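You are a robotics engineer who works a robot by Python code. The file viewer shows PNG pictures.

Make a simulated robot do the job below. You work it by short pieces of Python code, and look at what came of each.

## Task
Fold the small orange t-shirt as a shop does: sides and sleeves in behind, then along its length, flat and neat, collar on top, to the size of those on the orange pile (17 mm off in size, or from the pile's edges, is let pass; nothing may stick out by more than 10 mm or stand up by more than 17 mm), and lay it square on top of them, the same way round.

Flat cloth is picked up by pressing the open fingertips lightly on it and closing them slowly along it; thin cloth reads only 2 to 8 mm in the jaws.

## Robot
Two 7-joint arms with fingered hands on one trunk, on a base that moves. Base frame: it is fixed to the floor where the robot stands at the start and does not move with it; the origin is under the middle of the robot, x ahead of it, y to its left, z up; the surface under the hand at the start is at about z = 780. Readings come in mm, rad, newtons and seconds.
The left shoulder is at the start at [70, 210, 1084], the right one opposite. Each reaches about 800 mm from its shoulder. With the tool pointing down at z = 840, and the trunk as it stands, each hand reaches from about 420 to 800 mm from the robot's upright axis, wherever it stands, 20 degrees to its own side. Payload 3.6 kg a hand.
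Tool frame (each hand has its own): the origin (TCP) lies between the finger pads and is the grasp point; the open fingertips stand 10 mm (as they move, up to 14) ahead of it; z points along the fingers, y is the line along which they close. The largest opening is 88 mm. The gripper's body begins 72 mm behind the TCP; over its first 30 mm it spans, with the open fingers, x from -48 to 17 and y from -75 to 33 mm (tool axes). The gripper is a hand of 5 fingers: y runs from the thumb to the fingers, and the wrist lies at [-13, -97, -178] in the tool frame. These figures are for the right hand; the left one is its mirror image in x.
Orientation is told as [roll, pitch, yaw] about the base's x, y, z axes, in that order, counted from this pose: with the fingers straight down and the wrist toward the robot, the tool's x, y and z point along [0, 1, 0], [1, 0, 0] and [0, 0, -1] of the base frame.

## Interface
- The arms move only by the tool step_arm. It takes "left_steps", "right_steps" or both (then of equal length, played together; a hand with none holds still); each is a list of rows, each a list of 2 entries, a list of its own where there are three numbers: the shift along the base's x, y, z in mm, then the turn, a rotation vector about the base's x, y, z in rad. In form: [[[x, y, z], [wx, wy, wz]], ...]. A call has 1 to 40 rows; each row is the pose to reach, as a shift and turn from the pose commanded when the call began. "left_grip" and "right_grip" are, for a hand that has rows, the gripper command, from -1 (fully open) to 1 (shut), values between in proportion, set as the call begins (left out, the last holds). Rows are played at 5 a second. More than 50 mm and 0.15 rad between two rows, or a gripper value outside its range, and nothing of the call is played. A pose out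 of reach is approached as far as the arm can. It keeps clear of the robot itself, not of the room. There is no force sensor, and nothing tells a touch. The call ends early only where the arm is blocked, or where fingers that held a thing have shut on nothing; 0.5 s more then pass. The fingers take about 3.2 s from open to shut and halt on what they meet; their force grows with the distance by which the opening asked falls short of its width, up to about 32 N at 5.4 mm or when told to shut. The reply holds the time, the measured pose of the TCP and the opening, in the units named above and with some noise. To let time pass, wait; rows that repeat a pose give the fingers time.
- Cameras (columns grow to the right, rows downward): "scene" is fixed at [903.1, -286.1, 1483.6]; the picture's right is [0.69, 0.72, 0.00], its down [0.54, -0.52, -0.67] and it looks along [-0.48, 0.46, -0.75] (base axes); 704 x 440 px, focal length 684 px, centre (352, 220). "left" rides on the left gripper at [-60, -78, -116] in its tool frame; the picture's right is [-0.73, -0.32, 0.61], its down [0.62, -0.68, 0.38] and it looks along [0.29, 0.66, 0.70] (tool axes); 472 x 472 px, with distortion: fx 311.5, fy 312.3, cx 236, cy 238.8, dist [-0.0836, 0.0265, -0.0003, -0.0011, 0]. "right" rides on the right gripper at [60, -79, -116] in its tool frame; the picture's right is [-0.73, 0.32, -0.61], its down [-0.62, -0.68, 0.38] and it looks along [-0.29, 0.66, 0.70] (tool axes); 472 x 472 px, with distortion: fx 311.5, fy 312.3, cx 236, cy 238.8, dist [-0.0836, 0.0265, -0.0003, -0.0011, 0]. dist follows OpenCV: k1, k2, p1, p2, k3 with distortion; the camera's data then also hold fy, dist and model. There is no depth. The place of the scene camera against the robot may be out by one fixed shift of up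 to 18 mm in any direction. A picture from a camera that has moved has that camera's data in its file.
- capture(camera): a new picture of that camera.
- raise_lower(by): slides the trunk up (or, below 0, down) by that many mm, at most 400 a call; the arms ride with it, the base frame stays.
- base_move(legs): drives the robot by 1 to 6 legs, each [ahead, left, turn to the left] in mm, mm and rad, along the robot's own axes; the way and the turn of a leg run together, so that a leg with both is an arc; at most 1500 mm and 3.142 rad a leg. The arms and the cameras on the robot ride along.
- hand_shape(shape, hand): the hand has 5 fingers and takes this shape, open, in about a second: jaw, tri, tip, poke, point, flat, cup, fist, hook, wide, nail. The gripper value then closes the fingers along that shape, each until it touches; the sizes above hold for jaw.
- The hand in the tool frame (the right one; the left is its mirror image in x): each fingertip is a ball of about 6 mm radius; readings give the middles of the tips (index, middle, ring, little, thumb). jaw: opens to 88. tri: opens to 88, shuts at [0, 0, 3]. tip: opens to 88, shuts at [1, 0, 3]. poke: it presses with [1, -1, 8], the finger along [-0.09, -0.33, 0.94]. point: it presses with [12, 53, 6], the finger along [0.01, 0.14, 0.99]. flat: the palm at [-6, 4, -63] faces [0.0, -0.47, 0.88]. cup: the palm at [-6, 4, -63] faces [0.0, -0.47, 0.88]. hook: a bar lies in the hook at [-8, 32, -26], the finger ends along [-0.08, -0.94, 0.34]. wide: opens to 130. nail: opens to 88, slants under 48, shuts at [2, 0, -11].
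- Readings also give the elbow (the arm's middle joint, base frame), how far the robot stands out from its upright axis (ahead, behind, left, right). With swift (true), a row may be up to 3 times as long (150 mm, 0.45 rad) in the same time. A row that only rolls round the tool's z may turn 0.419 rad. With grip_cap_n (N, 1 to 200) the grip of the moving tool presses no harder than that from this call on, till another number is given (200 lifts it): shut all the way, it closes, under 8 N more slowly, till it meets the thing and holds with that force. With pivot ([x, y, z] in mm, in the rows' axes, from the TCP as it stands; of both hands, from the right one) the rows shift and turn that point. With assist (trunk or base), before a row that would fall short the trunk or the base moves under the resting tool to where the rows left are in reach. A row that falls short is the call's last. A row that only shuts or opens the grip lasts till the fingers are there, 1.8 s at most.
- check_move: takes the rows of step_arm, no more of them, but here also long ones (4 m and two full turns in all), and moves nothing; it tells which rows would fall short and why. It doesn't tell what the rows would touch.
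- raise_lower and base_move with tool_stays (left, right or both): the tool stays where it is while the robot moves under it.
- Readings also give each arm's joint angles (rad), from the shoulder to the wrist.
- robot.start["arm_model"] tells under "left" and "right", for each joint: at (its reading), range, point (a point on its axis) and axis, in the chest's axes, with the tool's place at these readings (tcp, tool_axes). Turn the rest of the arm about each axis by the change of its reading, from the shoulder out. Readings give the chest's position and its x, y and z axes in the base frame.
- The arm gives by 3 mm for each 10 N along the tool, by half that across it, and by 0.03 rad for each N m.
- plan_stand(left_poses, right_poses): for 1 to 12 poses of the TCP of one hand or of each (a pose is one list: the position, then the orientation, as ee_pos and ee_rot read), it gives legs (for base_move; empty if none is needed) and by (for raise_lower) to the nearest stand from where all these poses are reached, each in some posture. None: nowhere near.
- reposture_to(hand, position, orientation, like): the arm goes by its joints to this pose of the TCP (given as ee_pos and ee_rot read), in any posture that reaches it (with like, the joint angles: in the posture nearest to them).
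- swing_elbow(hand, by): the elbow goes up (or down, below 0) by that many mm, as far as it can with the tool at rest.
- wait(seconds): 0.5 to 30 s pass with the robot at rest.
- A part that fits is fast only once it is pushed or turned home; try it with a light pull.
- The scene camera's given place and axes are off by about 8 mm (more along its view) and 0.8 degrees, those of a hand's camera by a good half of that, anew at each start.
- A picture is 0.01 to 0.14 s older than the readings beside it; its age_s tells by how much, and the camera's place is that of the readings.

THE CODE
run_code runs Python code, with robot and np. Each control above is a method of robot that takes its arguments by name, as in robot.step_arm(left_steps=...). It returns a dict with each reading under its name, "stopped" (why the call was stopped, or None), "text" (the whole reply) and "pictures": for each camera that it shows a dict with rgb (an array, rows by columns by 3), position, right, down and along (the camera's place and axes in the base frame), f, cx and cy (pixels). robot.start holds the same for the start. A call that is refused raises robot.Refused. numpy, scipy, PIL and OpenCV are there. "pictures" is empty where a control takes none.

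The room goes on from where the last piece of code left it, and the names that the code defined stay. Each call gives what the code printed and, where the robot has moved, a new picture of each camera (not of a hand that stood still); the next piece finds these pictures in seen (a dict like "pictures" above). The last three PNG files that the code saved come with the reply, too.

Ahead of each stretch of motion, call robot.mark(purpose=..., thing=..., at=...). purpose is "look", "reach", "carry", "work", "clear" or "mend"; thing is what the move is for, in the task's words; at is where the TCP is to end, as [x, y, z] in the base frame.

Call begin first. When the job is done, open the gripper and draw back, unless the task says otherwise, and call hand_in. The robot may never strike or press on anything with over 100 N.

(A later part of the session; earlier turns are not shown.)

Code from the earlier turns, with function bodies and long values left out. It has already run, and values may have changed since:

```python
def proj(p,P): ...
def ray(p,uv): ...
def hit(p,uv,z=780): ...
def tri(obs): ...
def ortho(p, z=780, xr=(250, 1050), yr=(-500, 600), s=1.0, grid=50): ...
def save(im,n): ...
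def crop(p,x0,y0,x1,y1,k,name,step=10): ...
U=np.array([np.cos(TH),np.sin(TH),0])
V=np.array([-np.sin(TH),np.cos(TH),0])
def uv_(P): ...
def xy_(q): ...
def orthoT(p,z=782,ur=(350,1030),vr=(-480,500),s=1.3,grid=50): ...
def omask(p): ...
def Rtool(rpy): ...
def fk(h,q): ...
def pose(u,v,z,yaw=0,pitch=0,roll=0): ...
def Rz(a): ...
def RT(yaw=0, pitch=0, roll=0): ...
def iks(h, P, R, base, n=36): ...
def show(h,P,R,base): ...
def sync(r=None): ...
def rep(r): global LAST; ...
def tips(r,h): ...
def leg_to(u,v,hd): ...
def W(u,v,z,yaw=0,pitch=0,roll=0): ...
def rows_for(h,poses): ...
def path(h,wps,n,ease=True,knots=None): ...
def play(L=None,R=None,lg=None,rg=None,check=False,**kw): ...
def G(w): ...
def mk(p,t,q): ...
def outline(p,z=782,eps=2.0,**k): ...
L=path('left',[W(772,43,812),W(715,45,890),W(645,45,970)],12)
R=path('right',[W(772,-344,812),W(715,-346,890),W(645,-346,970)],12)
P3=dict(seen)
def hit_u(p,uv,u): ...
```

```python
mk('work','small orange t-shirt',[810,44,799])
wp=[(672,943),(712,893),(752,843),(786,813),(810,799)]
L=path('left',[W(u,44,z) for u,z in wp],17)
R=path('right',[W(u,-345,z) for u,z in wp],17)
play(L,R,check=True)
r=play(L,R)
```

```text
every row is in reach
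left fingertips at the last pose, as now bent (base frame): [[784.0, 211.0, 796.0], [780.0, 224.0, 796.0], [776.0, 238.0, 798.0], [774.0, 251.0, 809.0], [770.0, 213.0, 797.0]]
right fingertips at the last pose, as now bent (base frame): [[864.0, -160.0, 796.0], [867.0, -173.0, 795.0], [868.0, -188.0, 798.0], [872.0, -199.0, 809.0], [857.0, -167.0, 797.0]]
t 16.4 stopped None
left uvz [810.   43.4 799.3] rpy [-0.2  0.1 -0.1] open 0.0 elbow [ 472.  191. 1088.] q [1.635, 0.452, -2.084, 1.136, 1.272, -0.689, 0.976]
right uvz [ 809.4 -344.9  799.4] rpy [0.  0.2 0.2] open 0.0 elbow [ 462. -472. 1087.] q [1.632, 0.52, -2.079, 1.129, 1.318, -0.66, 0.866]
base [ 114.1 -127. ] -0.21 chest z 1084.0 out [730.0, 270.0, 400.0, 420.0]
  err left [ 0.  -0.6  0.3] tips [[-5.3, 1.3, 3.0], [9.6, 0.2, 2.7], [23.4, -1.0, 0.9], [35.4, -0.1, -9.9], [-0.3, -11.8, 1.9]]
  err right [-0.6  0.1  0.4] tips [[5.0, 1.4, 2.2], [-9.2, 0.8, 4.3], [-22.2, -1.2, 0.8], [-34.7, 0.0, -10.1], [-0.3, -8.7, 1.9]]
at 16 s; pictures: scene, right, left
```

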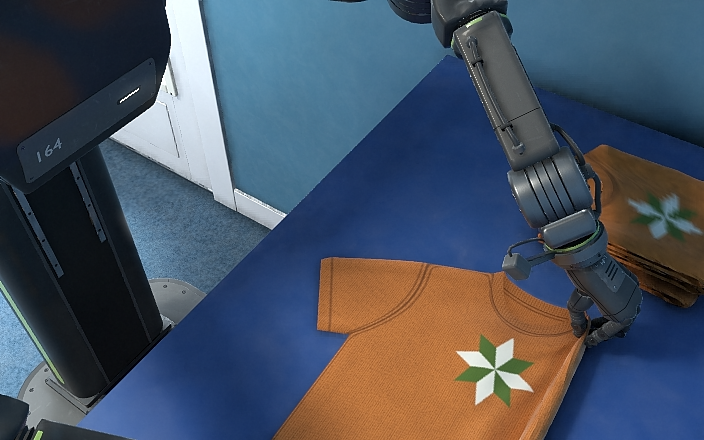

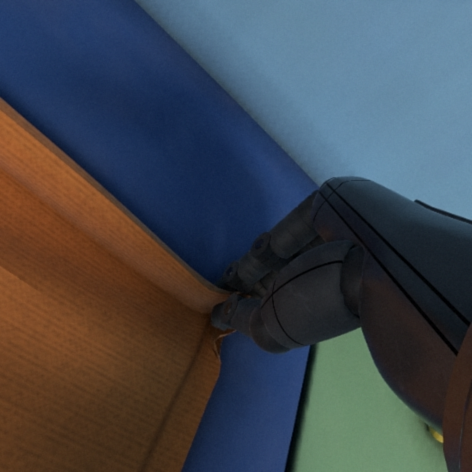

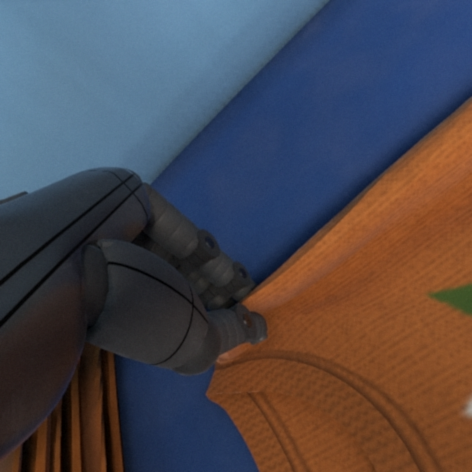

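```python
mk('clear','small orange t-shirt',[700,42,840])
us=[811,813,816,819,822,825,827,828,828,824,805,770,735,710,700]
zs=[799,799.5,800,801,802,803,805,809,818,832,844,848,846,842,840]
L=[W(u,44,z) for u,z in zip(us,zs)]
R=[W(u,-345,z) for u,z in zip(us,zs)]
play(L,R,check=True)
r=play(L,R,G(46),G(46))
P4=dict(seen)
```

```text
every row is in reach
left fingertips at the last pose, as now bent (base frame): [[676.0, 187.0, 837.0], [672.0, 201.0, 837.0], [668.0, 214.0, 839.0], [666.0, 227.0, 850.0], [662.0, 189.0, 838.0]]
right fingertips at the last pose, as now bent (base frame): [[758.0, -183.0, 837.0], [760.0, -197.0, 836.0], [761.0, -211.0, 839.0], [764.0, -222.0, 850.0], [749.0, -190.0, 838.0]]
t 19.8 stopped None
left uvz [699.8  43.7 841. ] rpy [-0.2  0.  -0.1] open 45.6 elbow [ 427.  265. 1133.] q [1.833, 0.728, -2.129, 1.789, 0.99, -0.894, 1.361]
right uvz [ 699.6 -345.3  840.8] rpy [0.  0.1 0.1] open 46.6 elbow [ 407. -548. 1130.] q [1.838, 0.819, -2.138, 1.782, 1.012, -0.85, 1.253]
base [ 114.2 -127. ] -0.21 chest z 1084.4 out [640.0, 270.0, 470.0, 500.0]
  err left [-0.2 -0.3  1. ] tips [[-5.1, 28.9, 3.7], [8.9, 29.2, 3.0], [23.0, 29.2, -0.5], [36.1, 30.9, -11.9], [0.9, -30.1, 2.0]]
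  err right [-0.4 -0.3  0.8] tips [[5.3, 29.1, 2.8], [-9.2, 29.1, 3.4], [-23.1, 28.9, -0.2], [-36.0, 30.8, -9.4], [0.3, -30.0, 2.8]]
at 20 s; pictures: scene, right, left
```

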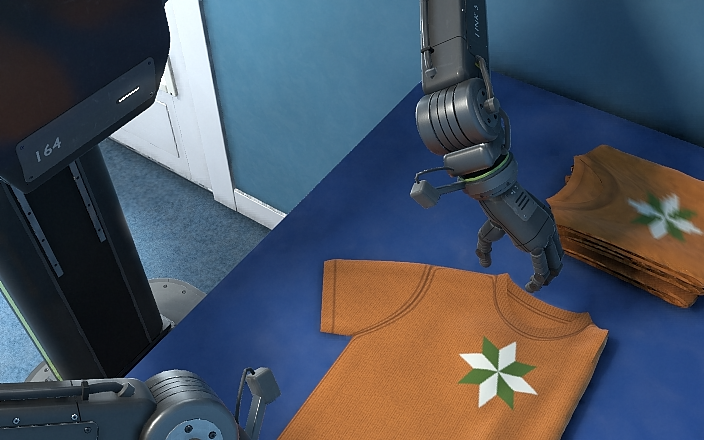

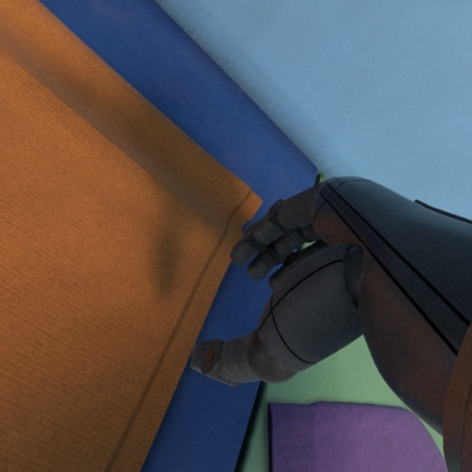

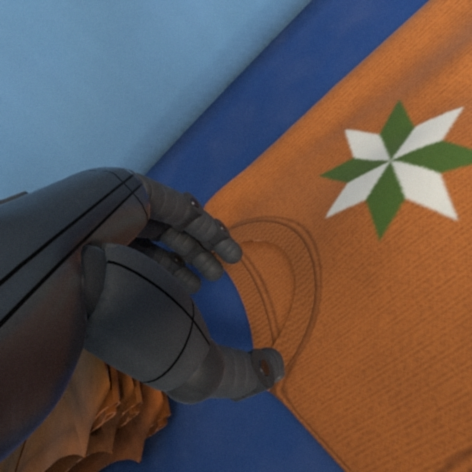

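```python
for z in (784,792):
  for nm in ('scene','left','right'): print(z,nm,outline(P4[nm],z))
save(orthoT(P4['scene'],z=786,ur=(440,900),vr=(-380,150),s=2,grid=20),'a.png')
save(orthoT(P4['right'],z=786,ur=(560,900),vr=(-420,-80),s=2.5,grid=20),'b.png')
save(orthoT(P4['left'],z=786,ur=(560,900),vr=(-180,180),s=2.5,grid=20),'c.png')
X,e=tri([(P4['scene'],(497.5,371.5)),(P4['left'],(391,160.5))]); print('star',uv_(X),e)
```

```text
784 scene [(814, -102), (814, -37), (807, 51), (804, 56), (801, 43), (792, 44), (790, 52), (776, 73), (758, 67), (723, 66), (694, 73), (685, 82), (674, 70), (593, 38), (556, 19), (484, -25), (479, -35), (537, -122), (570, -106), (573, -108), (577, -261)]
784 left [(825, -92), (817, 52), (810, 50), (801, 43), (791, 47), (797, 58), (799, 76), (783, 90), (771, 80), (744, 74), (718, 2), (754, -29), (767, -23), (763, -36)]
784 right [(825, -210), (719, -304), (739, -362), (780, -363), (793, -357), (804, -361), (799, -349), (805, -345), (820, -351), (817, -344), (817, -315), (824, -255)]
792 scene [(814, -106), (814, -42), (807, 46), (805, 51), (801, 37), (793, 38), (776, 67), (752, 60), (724, 60), (696, 66), (686, 75), (673, 62), (576, 23), (513, -16), (509, -16), (490, -29), (483, -38), (537, -124), (541, -126), (567, -113), (575, -112), (580, -263)]
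792 left [(820, -87), (813, 43), (811, 48), (798, 40), (788, 43), (793, 54), (795, 70), (783, 83), (779, 83), (770, 75), (743, 68), (719, 0), (751, -27), (765, -22), (761, -35)]
792 right [(819, -215), (719, -303), (739, -358), (779, -358), (793, -352), (800, -357), (796, -353), (795, -344), (801, -341), (815, -347), (811, -328), (818, -263)]
star [765.65365214 -55.73855011 830.7076066 ] [array([26.7, -8.7]), array([132.4,  11.1])]
at 20 s; pictures: a.png, b.png, c.png
```

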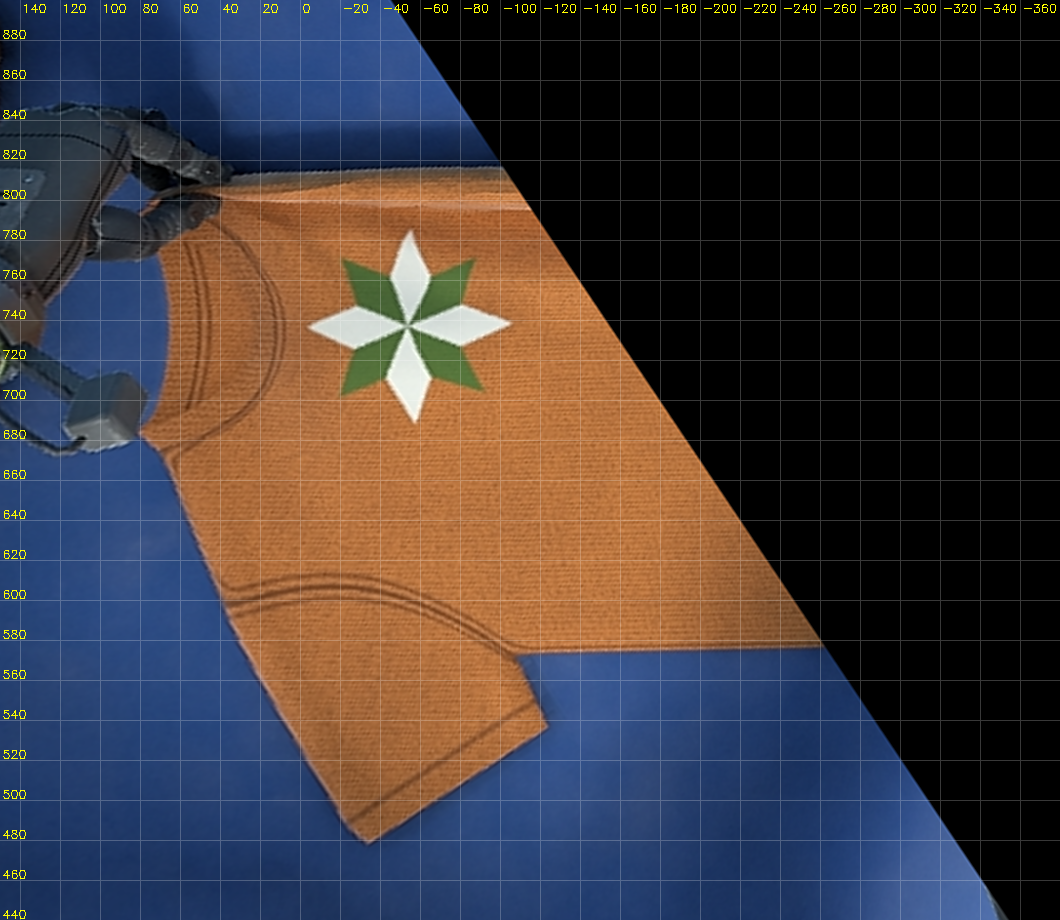

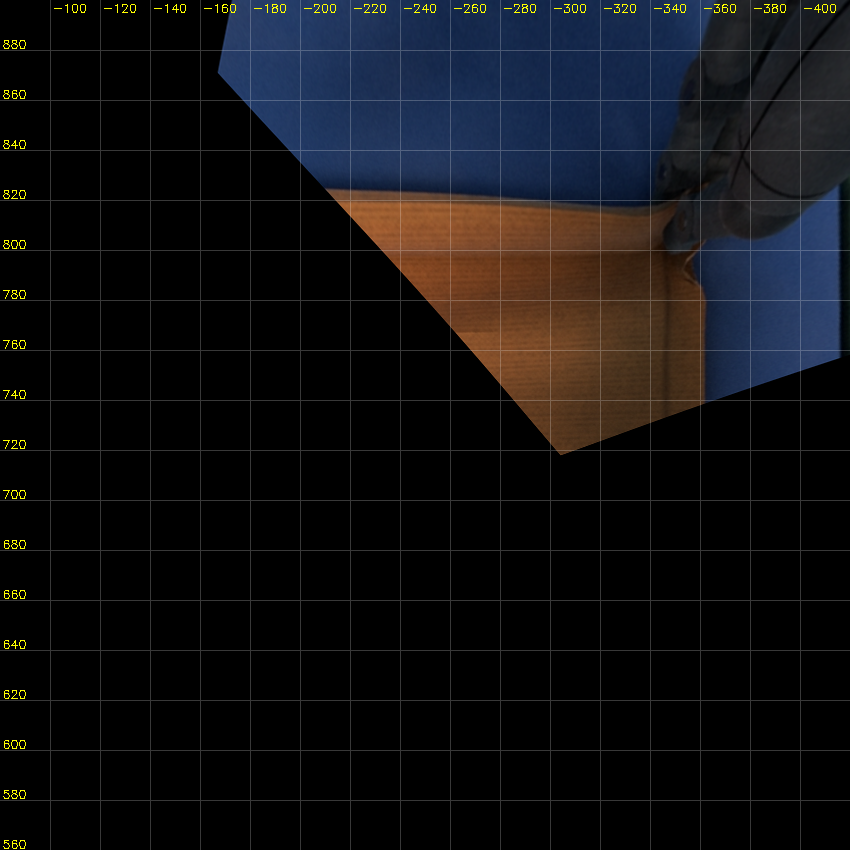

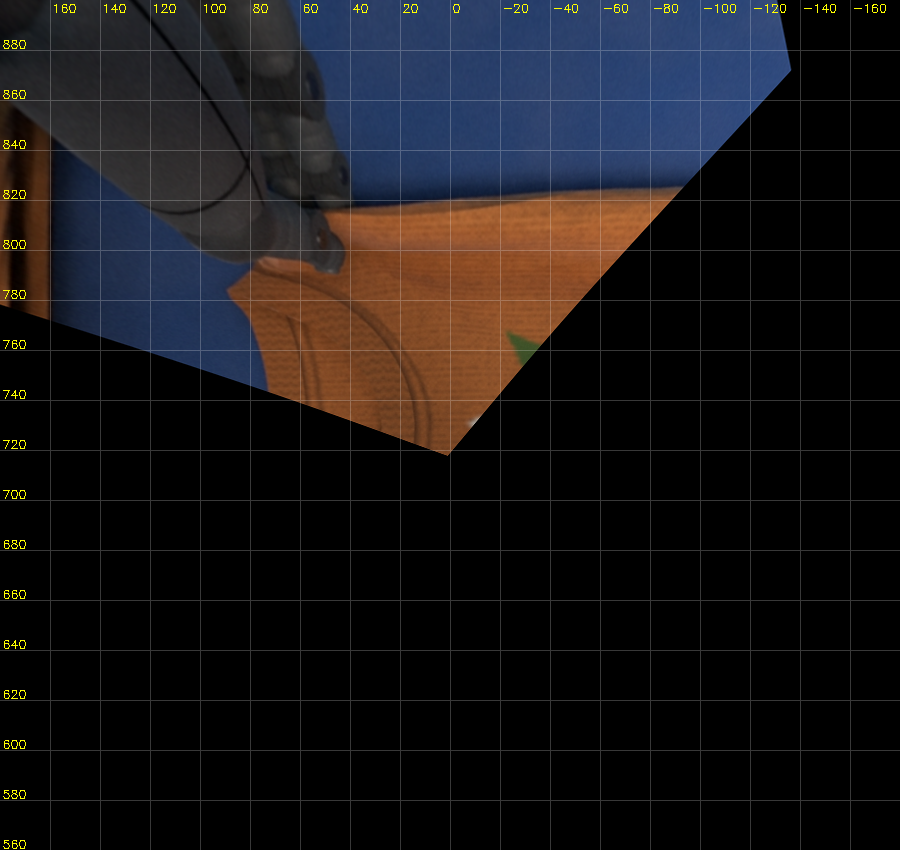

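```python
P4a=P4; P4=dict(seen)
for z in (784,792):
  for nm in ('scene','left','right'): print(z,nm,outline(P4[nm],z))
save(orthoT(P4['scene'],z=786,ur=(440,900),vr=(-380,150),s=2,grid=20),'a.png')
save(orthoT(P4['right'],z=786,ur=(560,900),vr=(-420,-80),s=2.5,grid=20),'b.png')
save(orthoT(P4['left'],z=786,ur=(560,900),vr=(-180,180),s=2.5,grid=20),'c.png')
X,e=tri([(P4['scene'],(497.5,371.5)),(P4['left'],(391,160.5))]); print('star',uv_(X),e)
```

```text
784 scene [(825, 70), (813, 67), (795, 80), (788, 73), (773, 68), (733, 65), (703, 71), (689, 81), (678, 69), (624, 49), (618, 44), (615, 45), (566, 22), (488, -27), (485, -33), (487, -40), (541, -121), (574, -107), (578, -109), (581, -258), (830, -91), (831, 11)]
784 left [(841, -171), (839, 11), (844, 41), (844, 65), (840, 73), (811, 62), (770, 56), (765, 60), (767, 68), (792, 81), (744, 71), (718, 72), (700, 77), (689, 62), (676, 64), (672, 78), (622, 56), (604, 7), (712, -87), (719, -74), (693, -61), (720, -51), (711, -25), (737, -34), (746, -9), (757, -33), (777, -26), (770, -48), (795, -58), (791, -63), (772, -71), (783, -95), (779, -96), (757, -88), (750, -106), (745, -111), (736, -90), (720, -94), (810, -177)]
784 right [(836, -133), (808, -128), (698, -230), (605, -310), (624, -365), (766, -362), (769, -359), (793, -362), (801, -357), (817, -363), (842, -365), (844, -343), (836, -292), (834, -241)]
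792 scene [(826, 63), (819, 60), (810, 62), (796, 74), (789, 67), (774, 62), (734, 59), (701, 66), (690, 74), (680, 63), (626, 43), (620, 38), (610, 36), (570, 17), (492, -32), (489, -42), (544, -125), (577, -111), (581, -114), (584, -260), (830, -95), (831, 2)]
792 left [(831, -163), (829, 10), (834, 57), (830, 69), (801, 58), (762, 53), (758, 58), (760, 64), (783, 77), (740, 67), (695, 72), (691, 63), (683, 58), (672, 62), (669, 73), (622, 53), (605, 5), (707, -83), (714, -71), (689, -59), (715, -49), (707, -25), (731, -33), (739, -10), (742, -11), (751, -32), (770, -25), (763, -46), (787, -56), (783, -61), (765, -69), (775, -92), (751, -84), (745, -100), (739, -107), (730, -86), (716, -91), (801, -169)]
792 right [(826, -140), (800, -135), (684, -242), (606, -309), (625, -362), (758, -359), (761, -356), (784, -359), (792, -354), (810, -360), (833, -360), (824, -243)]
star [741.62494712 -59.43241862 793.18075297] [array([-0.6,  0.2]), array([-1.2, -0.1])]
at 20 s; pictures: a.png, b.png, c.png
```

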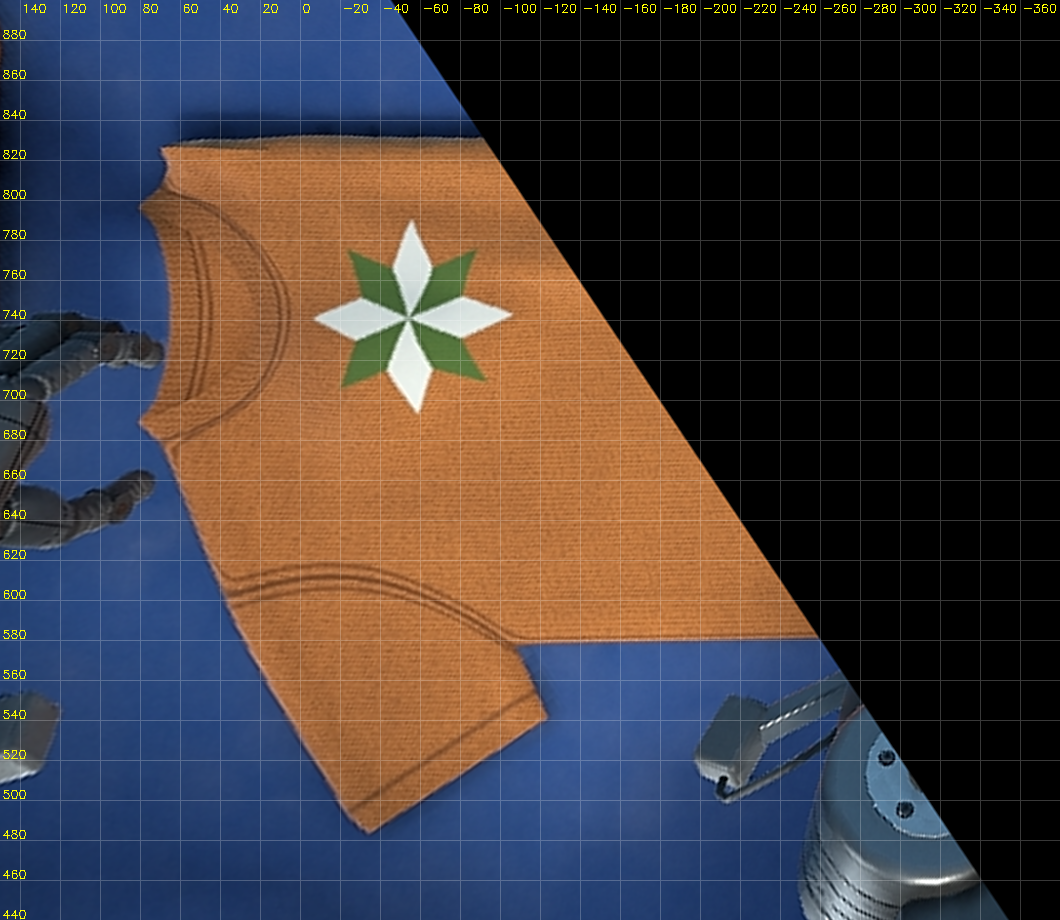

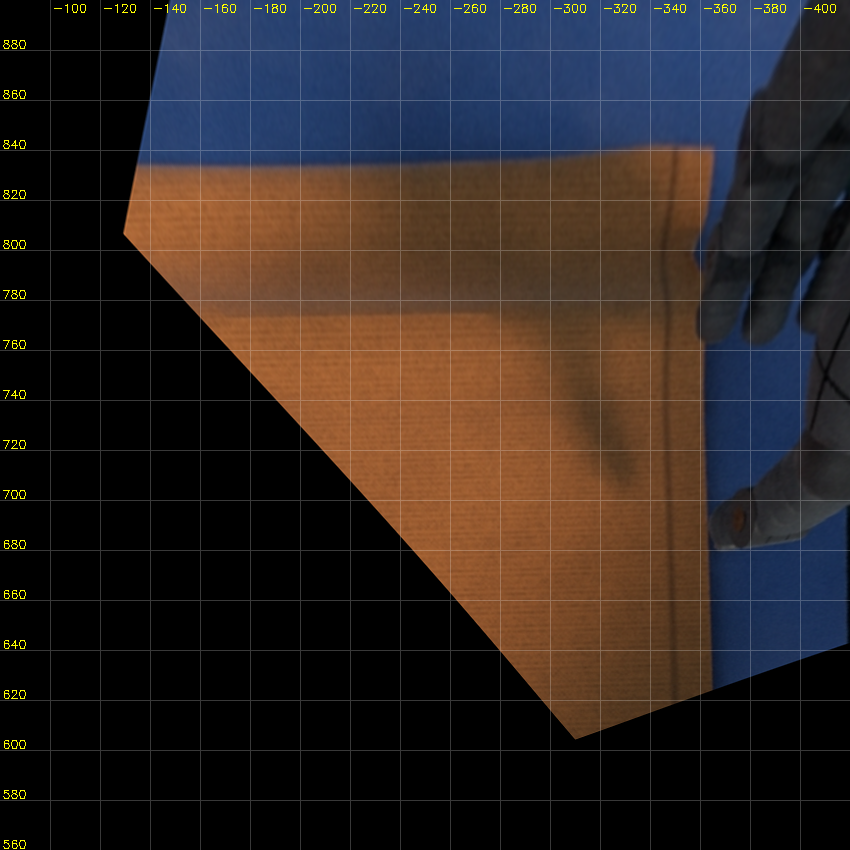

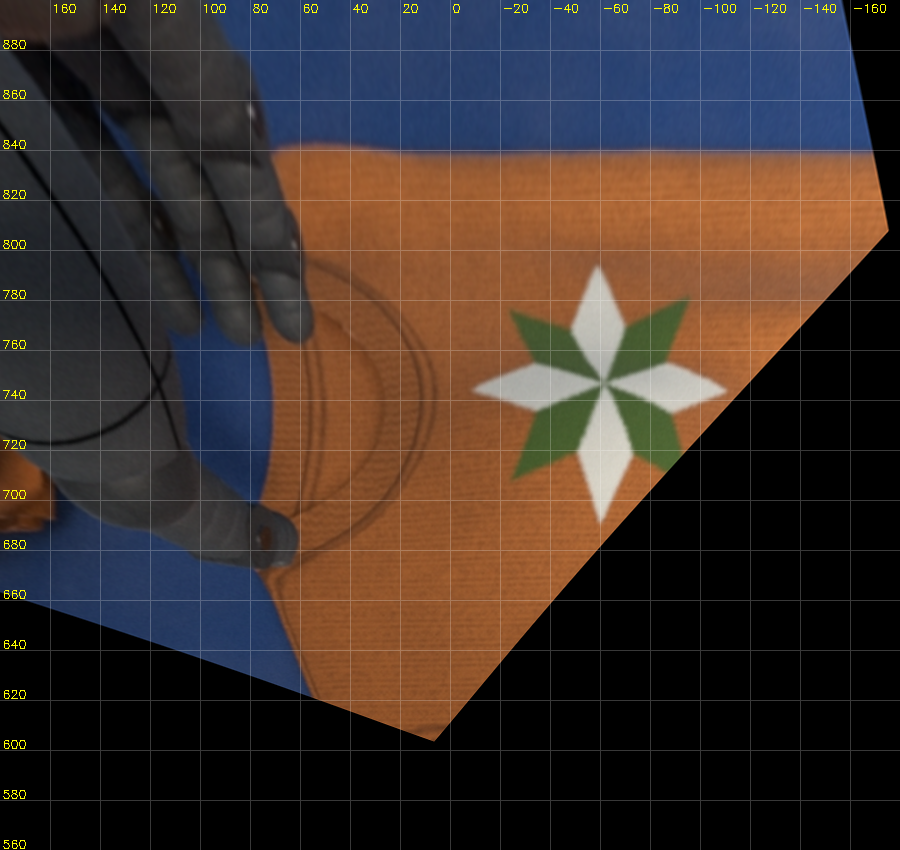

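```python
mk('reach','small orange t-shirt',[652,40,789])
seq=[(690,835),(672,823),(658,810),(653,799),(652,793),(652,789.5),(652,788.6)]
L=[W(u,40,z,0,-1.3) for u,z in seq]; R=[W(u+1,-345,z,0,-1.3) for u,z in seq]
r=play(L,R)
mk('work','small orange t-shirt',[679,40,789])
us=np.r_[np.linspace(652,679,10)[1:],679]
L=[W(u,40,788.8,0,-1.3) for u in us]; R=[W(u+1,-345,788.8,0,-1.3) for u in us]
r=play(L,R,1,1)
```

```text
t 21.5 stopped None
left uvz [651.2  39.9 791.5] rpy [-0.  -1.2 -0.1] open 45.4 elbow [ 422.  277. 1108.] q [1.738, 0.773, -2.173, 1.957, 0.719, -0.944, 1.597]
right uvz [ 652.2 -345.   791.6] rpy [ 0.1 -1.2  0.1] open 46.4 elbow [ 394. -565. 1104.] q [1.744, 0.89, -2.178, 1.946, 0.73, -0.871, 1.48]
base [ 114.2 -127. ] -0.21 chest z 1084.2 out [600.0, 270.0, 480.0, 510.0]
  err left [-0.8 -0.1  2.9] tips [[-5.1, 28.9, 3.7], [8.9, 29.2, 3.0], [23.0, 29.2, -0.5], [36.1, 30.9, -11.9], [0.1, -28.8, 1.8]]
  err right [-0.8  0.   3. ] tips [[5.3, 29.1, 2.8], [-9.2, 29.1, 3.4], [-23.1, 28.9, -0.2], [-36.0, 30.8, -9.4], [0.3, -30.0, 2.8]]
t 24.0 stopped None
left uvz [677.8  40.2 792.3] rpy [ 0.  -1.1 -0.1] open 0.0 elbow [ 431.  264. 1111.] q [1.749, 0.721, -2.182, 1.841, 0.787, -0.88, 1.543]
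right uvz [ 678.8 -344.5  791.9] rpy [ 0.1 -1.1  0.1] open 0.0 elbow [ 406. -552. 1104.] q [1.733, 0.836, -2.162, 1.831, 0.799, -0.824, 1.417]
base [ 114.2 -127. ] -0.21 chest z 1083.4 out [600.0, 270.0, 470.0, 500.0]
  err left [-1.2  0.2  3.5] tips [[-6.2, 1.1, 2.5], [8.7, 0.7, 4.0], [24.2, -1.0, -0.1], [35.9, 0.3, -9.7], [0.0, -12.8, 2.3]]
  err right [-1.2  0.5  3.1] tips [[4.4, 0.2, 3.2], [-9.4, -0.3, 2.9], [-23.6, -1.8, 0.8], [-36.5, 1.2, -10.0], [-0.1, -14.0, 3.1]]
at 24 s; pictures: scene, right, left
```

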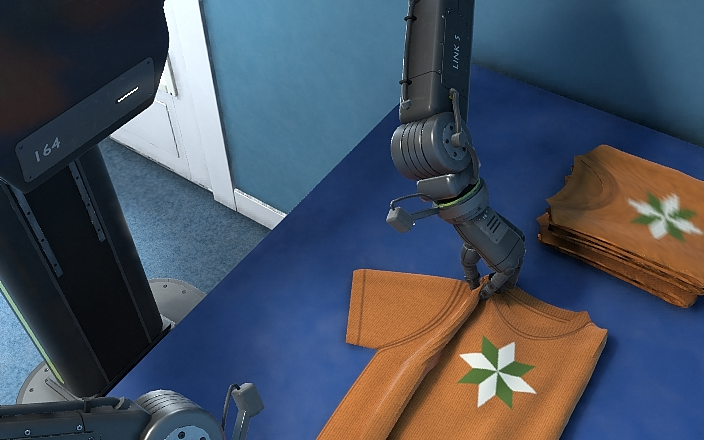

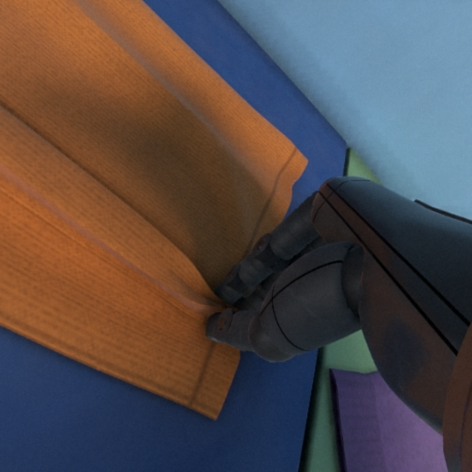

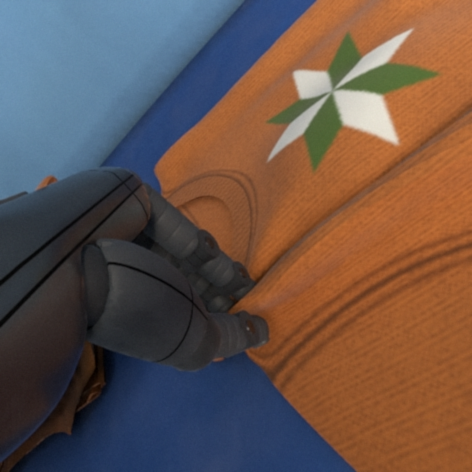

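```python
mk('work','small orange t-shirt',[826,43,960])
L=path('left',[W(685,41,812),W(722,42,868),W(775,43,922),W(826,43,960)],14)
R=path('right',[W(686,-346,812),W(723,-347,868),W(775,-348,922),W(826,-348,960)],14)
play(L,R,check=True)
r=play(L,R)
```

```text
every row is in reach
left fingertips at the last pose, as now bent (base frame): [[800.0, 212.0, 957.0], [797.0, 227.0, 956.0], [791.0, 241.0, 960.0], [790.0, 253.0, 970.0], [786.0, 215.0, 957.0]]
right fingertips at the last pose, as now bent (base frame): [[880.0, -160.0, 957.0], [883.0, -173.0, 957.0], [884.0, -187.0, 960.0], [889.0, -199.0, 970.0], [867.0, -167.0, 957.0]]
t 27.4 stopped None
left uvz [825.9  42.8 959.9] rpy [ 0.2  0.  -0.1] open 0.0 elbow [ 464.  189. 1158.] q [1.868, 0.449, -1.962, 1.08, 1.517, -0.949, 0.716]
right uvz [ 825.2 -347.4  960.4] rpy [0.2 0.1 0.1] open 0.0 elbow [ 453. -470. 1156.] q [1.871, 0.518, -1.972, 1.07, 1.567, -0.923, 0.611]
base [ 114.1 -127. ] -0.21 chest z 1083.8 out [750.0, 270.0, 400.0, 410.0]
  err left [-0.1 -0.2 -0.1] tips [[-5.2, 1.3, 3.4], [9.6, 2.8, 4.6], [24.2, -1.0, -0.1], [35.9, 0.3, -9.7], [0.1, -11.1, 3.2]]
  err right [-0.8  0.6  0.4] tips [[5.2, 0.3, 2.7], [-10.1, 1.2, 4.0], [-23.6, -1.8, 0.8], [-36.5, 1.2, -10.0], [-0.5, -12.3, 2.5]]
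at 27 s; pictures: scene, right, left
```

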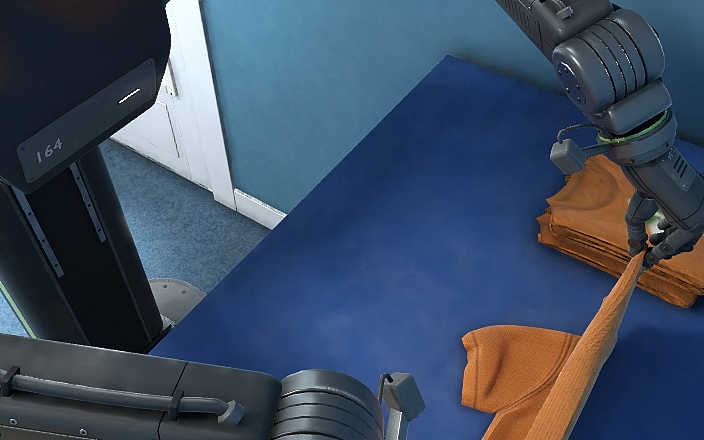

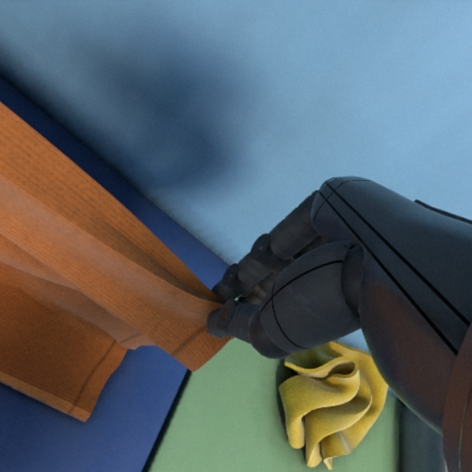

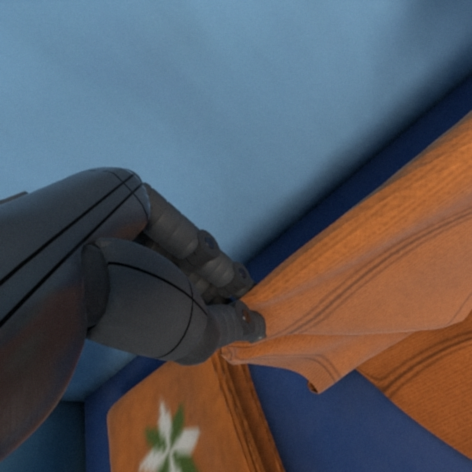

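```python
P5=dict(seen)
crop(P5['scene'],430,230,704,440,4,'a.png')
crop(P5['left'],200,150,472,472,3,'b.png')
save(orthoT(P5['scene'],z=784,ur=(620,900),vr=(-200,150),s=3,grid=20),'c.png')
print(outline(P5['right'],784))
print(uv_(hit(P5['right'],[[86,421],[128,349],[0,381]],784)))
```

```text
[(955, -120), (762, -291), (766, -360), (798, -357), (831, -360), (848, -380), (844, -428), (849, -433), (899, -456), (898, -450), (890, -441), (889, -425), (907, -418), (928, -430), (928, -424), (933, -421), (932, -402), (942, -353), (951, -275)]
[[ 765.58438572 -361.04365354  784.        ]
 [ 829.61151622 -360.41005443  784.        ]
 [ 761.87446474 -290.82509369  784.        ]]
at 27 s; pictures: a.png, b.png, c.png
```

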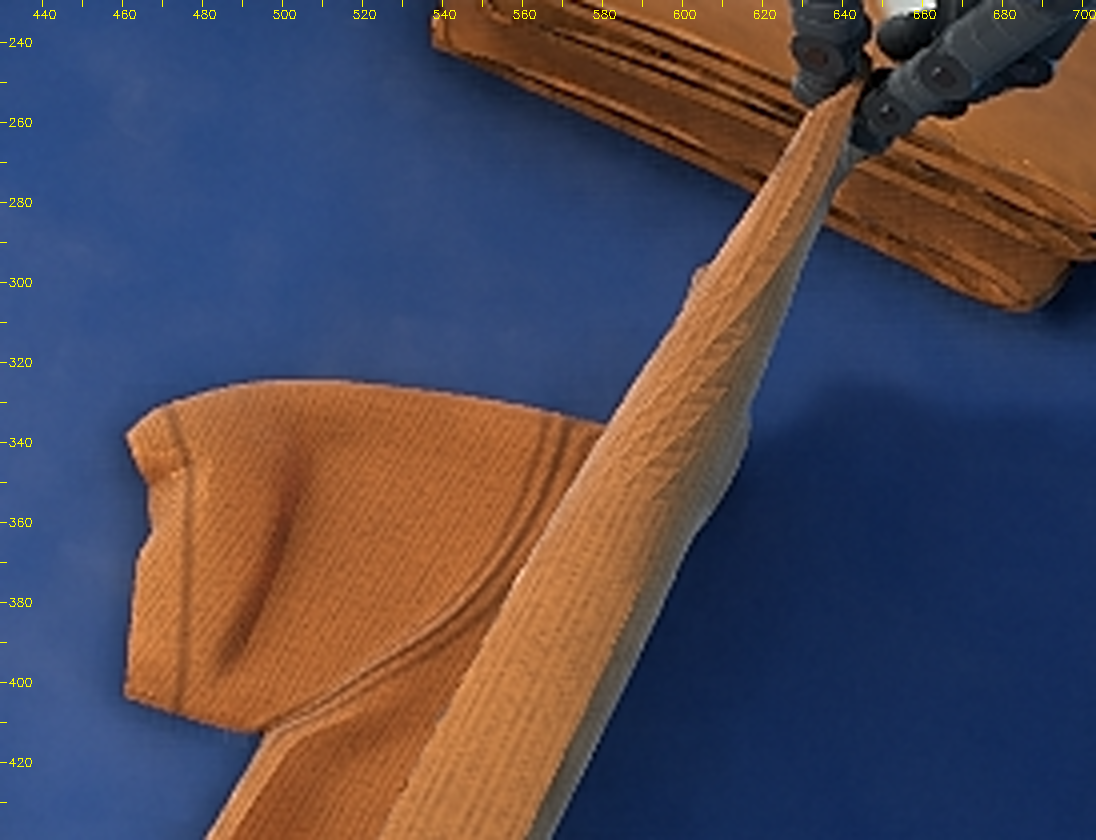

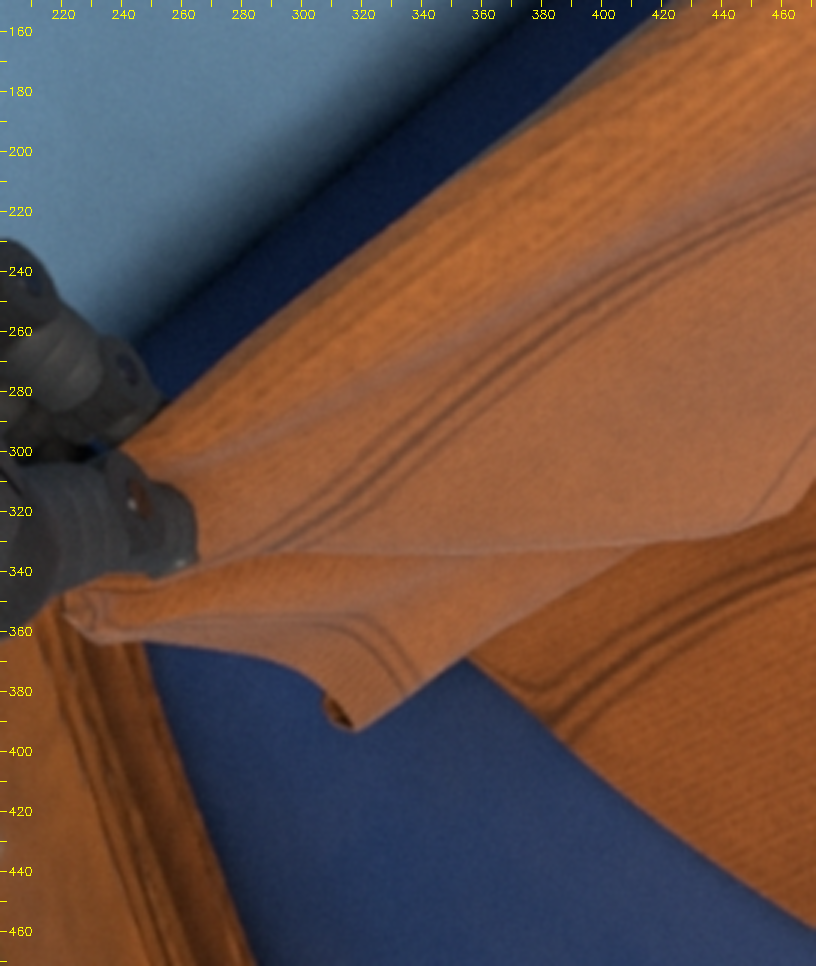

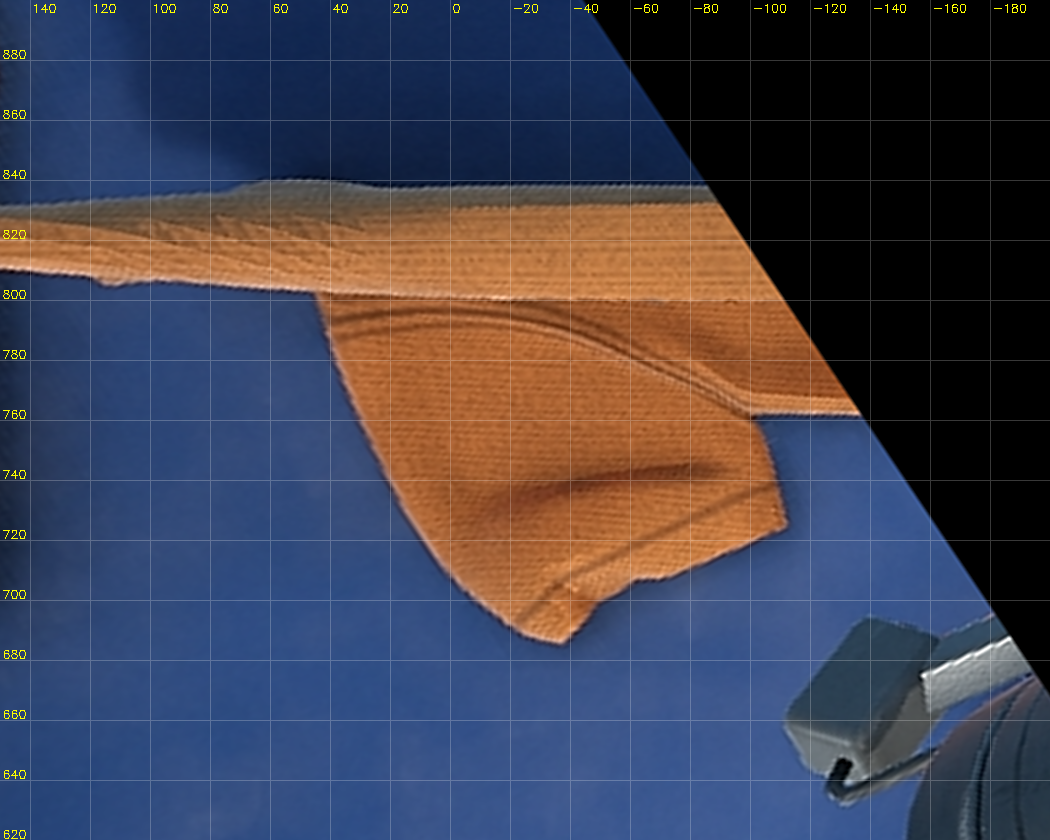

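```python
def hit_v(p,uv,v):
    d=ray(p,uv); t=(v-p['position']@V)/(d@V); return uv_(p['position']+d*t[:,None])
for v in (-15,-25,-35): print(v,hit_v(P5['left'],[[443,327],[462,319]],v).round(0).tolist())
print(hit_v(P5['right'],[[192,371],[158,346]],-364).round(0))
print(hit_v(P5['right'],[[192,371],[158,346]],-358).round(0))
crop(P5['right'],0,150,260,450,4,'a.png')
```

```text
-15 [[728.0, -15.0, 1170.0], [741.0, -15.0, 1104.0]]
-25 [[814.0, -25.0, 719.0], [766.0, -25.0, 967.0]]
-35 [[899.0, -35.0, 268.0], [791.0, -35.0, 829.0]]
[[ 799. -364.  920.]
 [ 826. -364.  847.]]
[[ 795. -358.  932.]
 [ 819. -358.  865.]]
at 27 s; pictures: a.png
```

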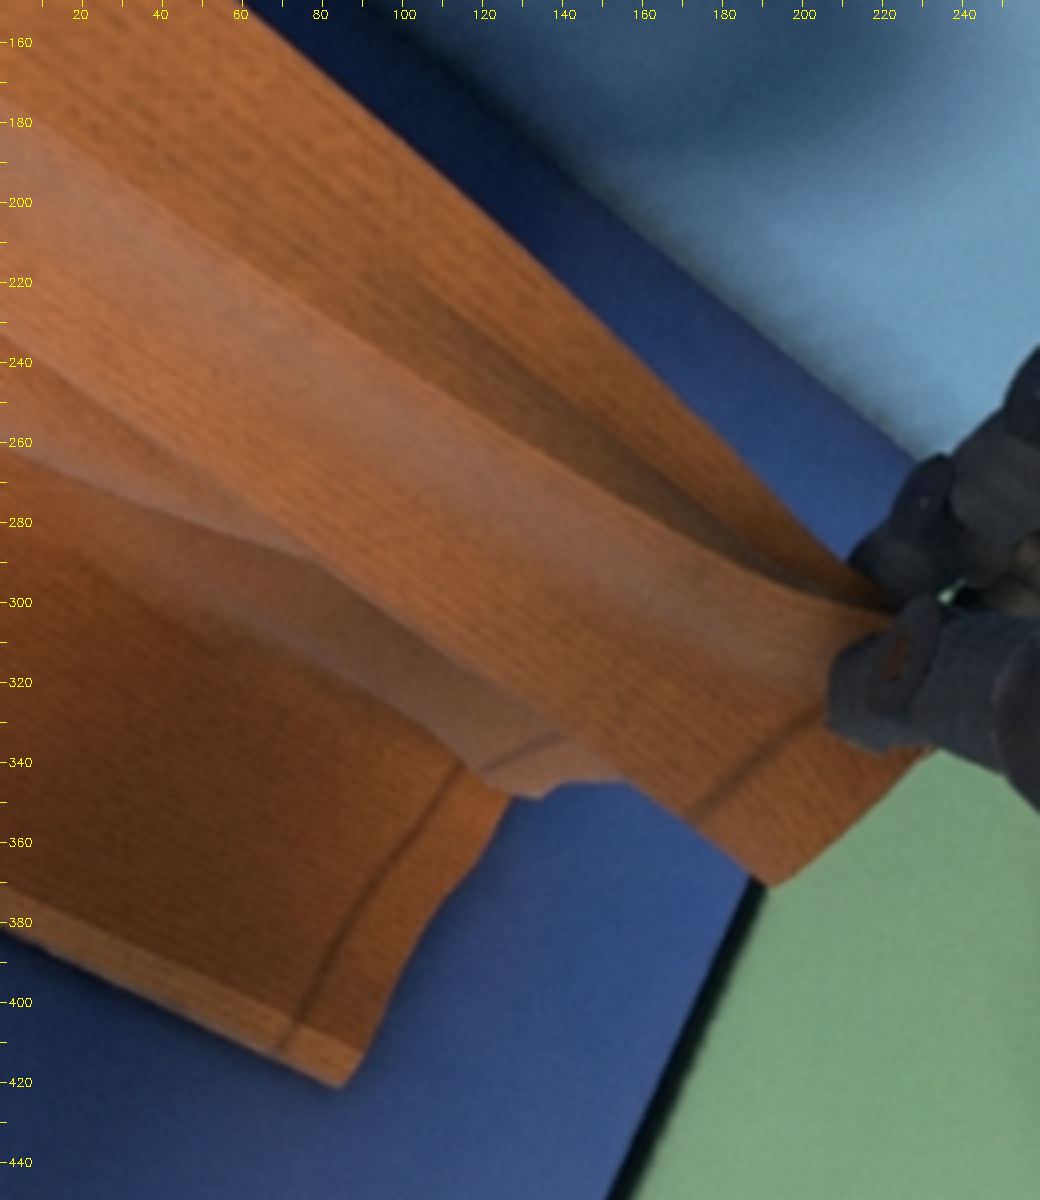

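```python
mk('work','small orange t-shirt',[785,42,888])
wp=[(840,953,-10),(836,937,-18),(812,912,-24),(785,888,-28)]
L=path('left',[W(u,43,z,0,p) for u,z,p in wp],10)
R=path('right',[W(u,-347.5,z,0,p) for u,z,p in wp],10)
play(L,R,check=True)
r=play(L,R)
```

```text
every row is in reach
left fingertips at the last pose, as now bent (base frame): [[762.0, 205.0, 887.0], [759.0, 220.0, 885.0], [751.0, 232.0, 888.0], [745.0, 243.0, 897.0], [749.0, 207.0, 881.0]]
right fingertips at the last pose, as now bent (base frame): [[841.0, -167.0, 886.0], [845.0, -182.0, 885.0], [844.0, -195.0, 887.0], [844.0, -208.0, 898.0], [831.0, -174.0, 880.0]]
t 30.0 stopped None
left uvz [784.9  42.9 888. ] rpy [  0.  -27.7   0.2] open 0.0 elbow [ 434.  258. 1113.] q [1.747, 0.705, -2.075, 1.712, 0.333, -0.873, 1.742]
right uvz [ 784.7 -347.2  888.3] rpy [  0.1 -27.9  -0.3] open 0.0 elbow [ 412. -545. 1106.] q [1.726, 0.81, -2.046, 1.707, 0.316, -0.789, 1.676]
base [ 114.1 -127. ] -0.21 chest z 1083.1 out [690.0, 270.0, 470.0, 490.0]
  err left [-0.1 -0.1  0. ] tips [[-6.3, 3.0, 3.2], [9.6, 2.8, 4.6], [24.2, -1.0, -0.1], [35.9, 0.3, -9.7], [0.1, -10.5, 2.7]]
  err right [-0.3  0.3  0.3] tips [[5.2, 0.3, 2.7], [-9.9, 1.6, 5.5], [-23.6, -1.8, 0.8], [-36.5, 1.2, -10.0], [0.2, -11.5, 3.2]]
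at 30 s; pictures: scene, right, left
```

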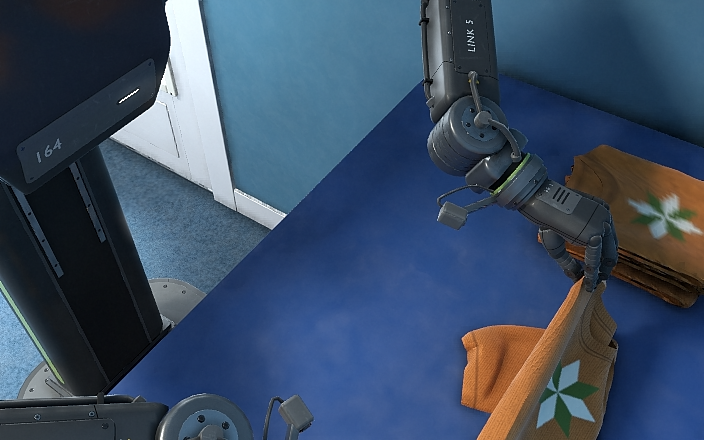

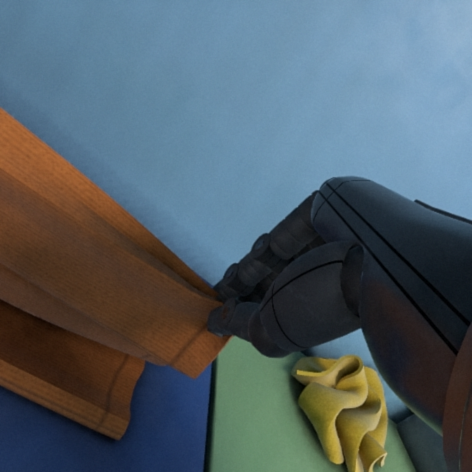

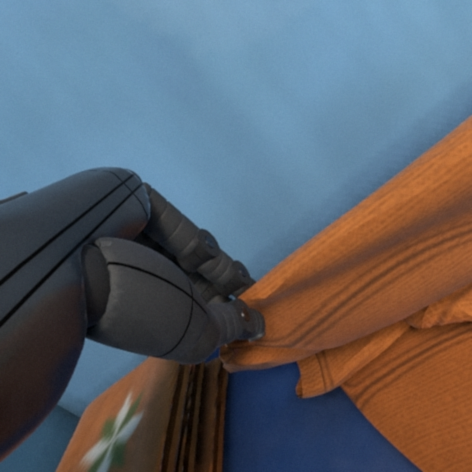

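```python
P6=dict(seen)
crop(P6['scene'],430,230,704,440,4,'a.png')
crop(P6['left'],200,190,472,472,4,'b.png')
crop(P6['right'],0,180,260,460,4,'c.png')
print(uv_(hit(P6['left'],[[408,322],[422,326],[440,324],[471,316],[471,290]],790)).round(0))
print(uv_(hit(P6['scene'],[[617,347],[605,415]],795)).round(0))
print(hit_v(P6['right'],[[194,378]],-364).round(0))
```

```text
[[806.  -8. 790.]
 [799. -13. 790.]
 [793. -21. 790.]
 [787. -36. 790.]
 [801. -47. 790.]]
[[843.  46. 795.]
 [861. -43. 795.]]
[[ 775. -364.  842.]]
at 30 s; pictures: a.png, b.png, c.png
```

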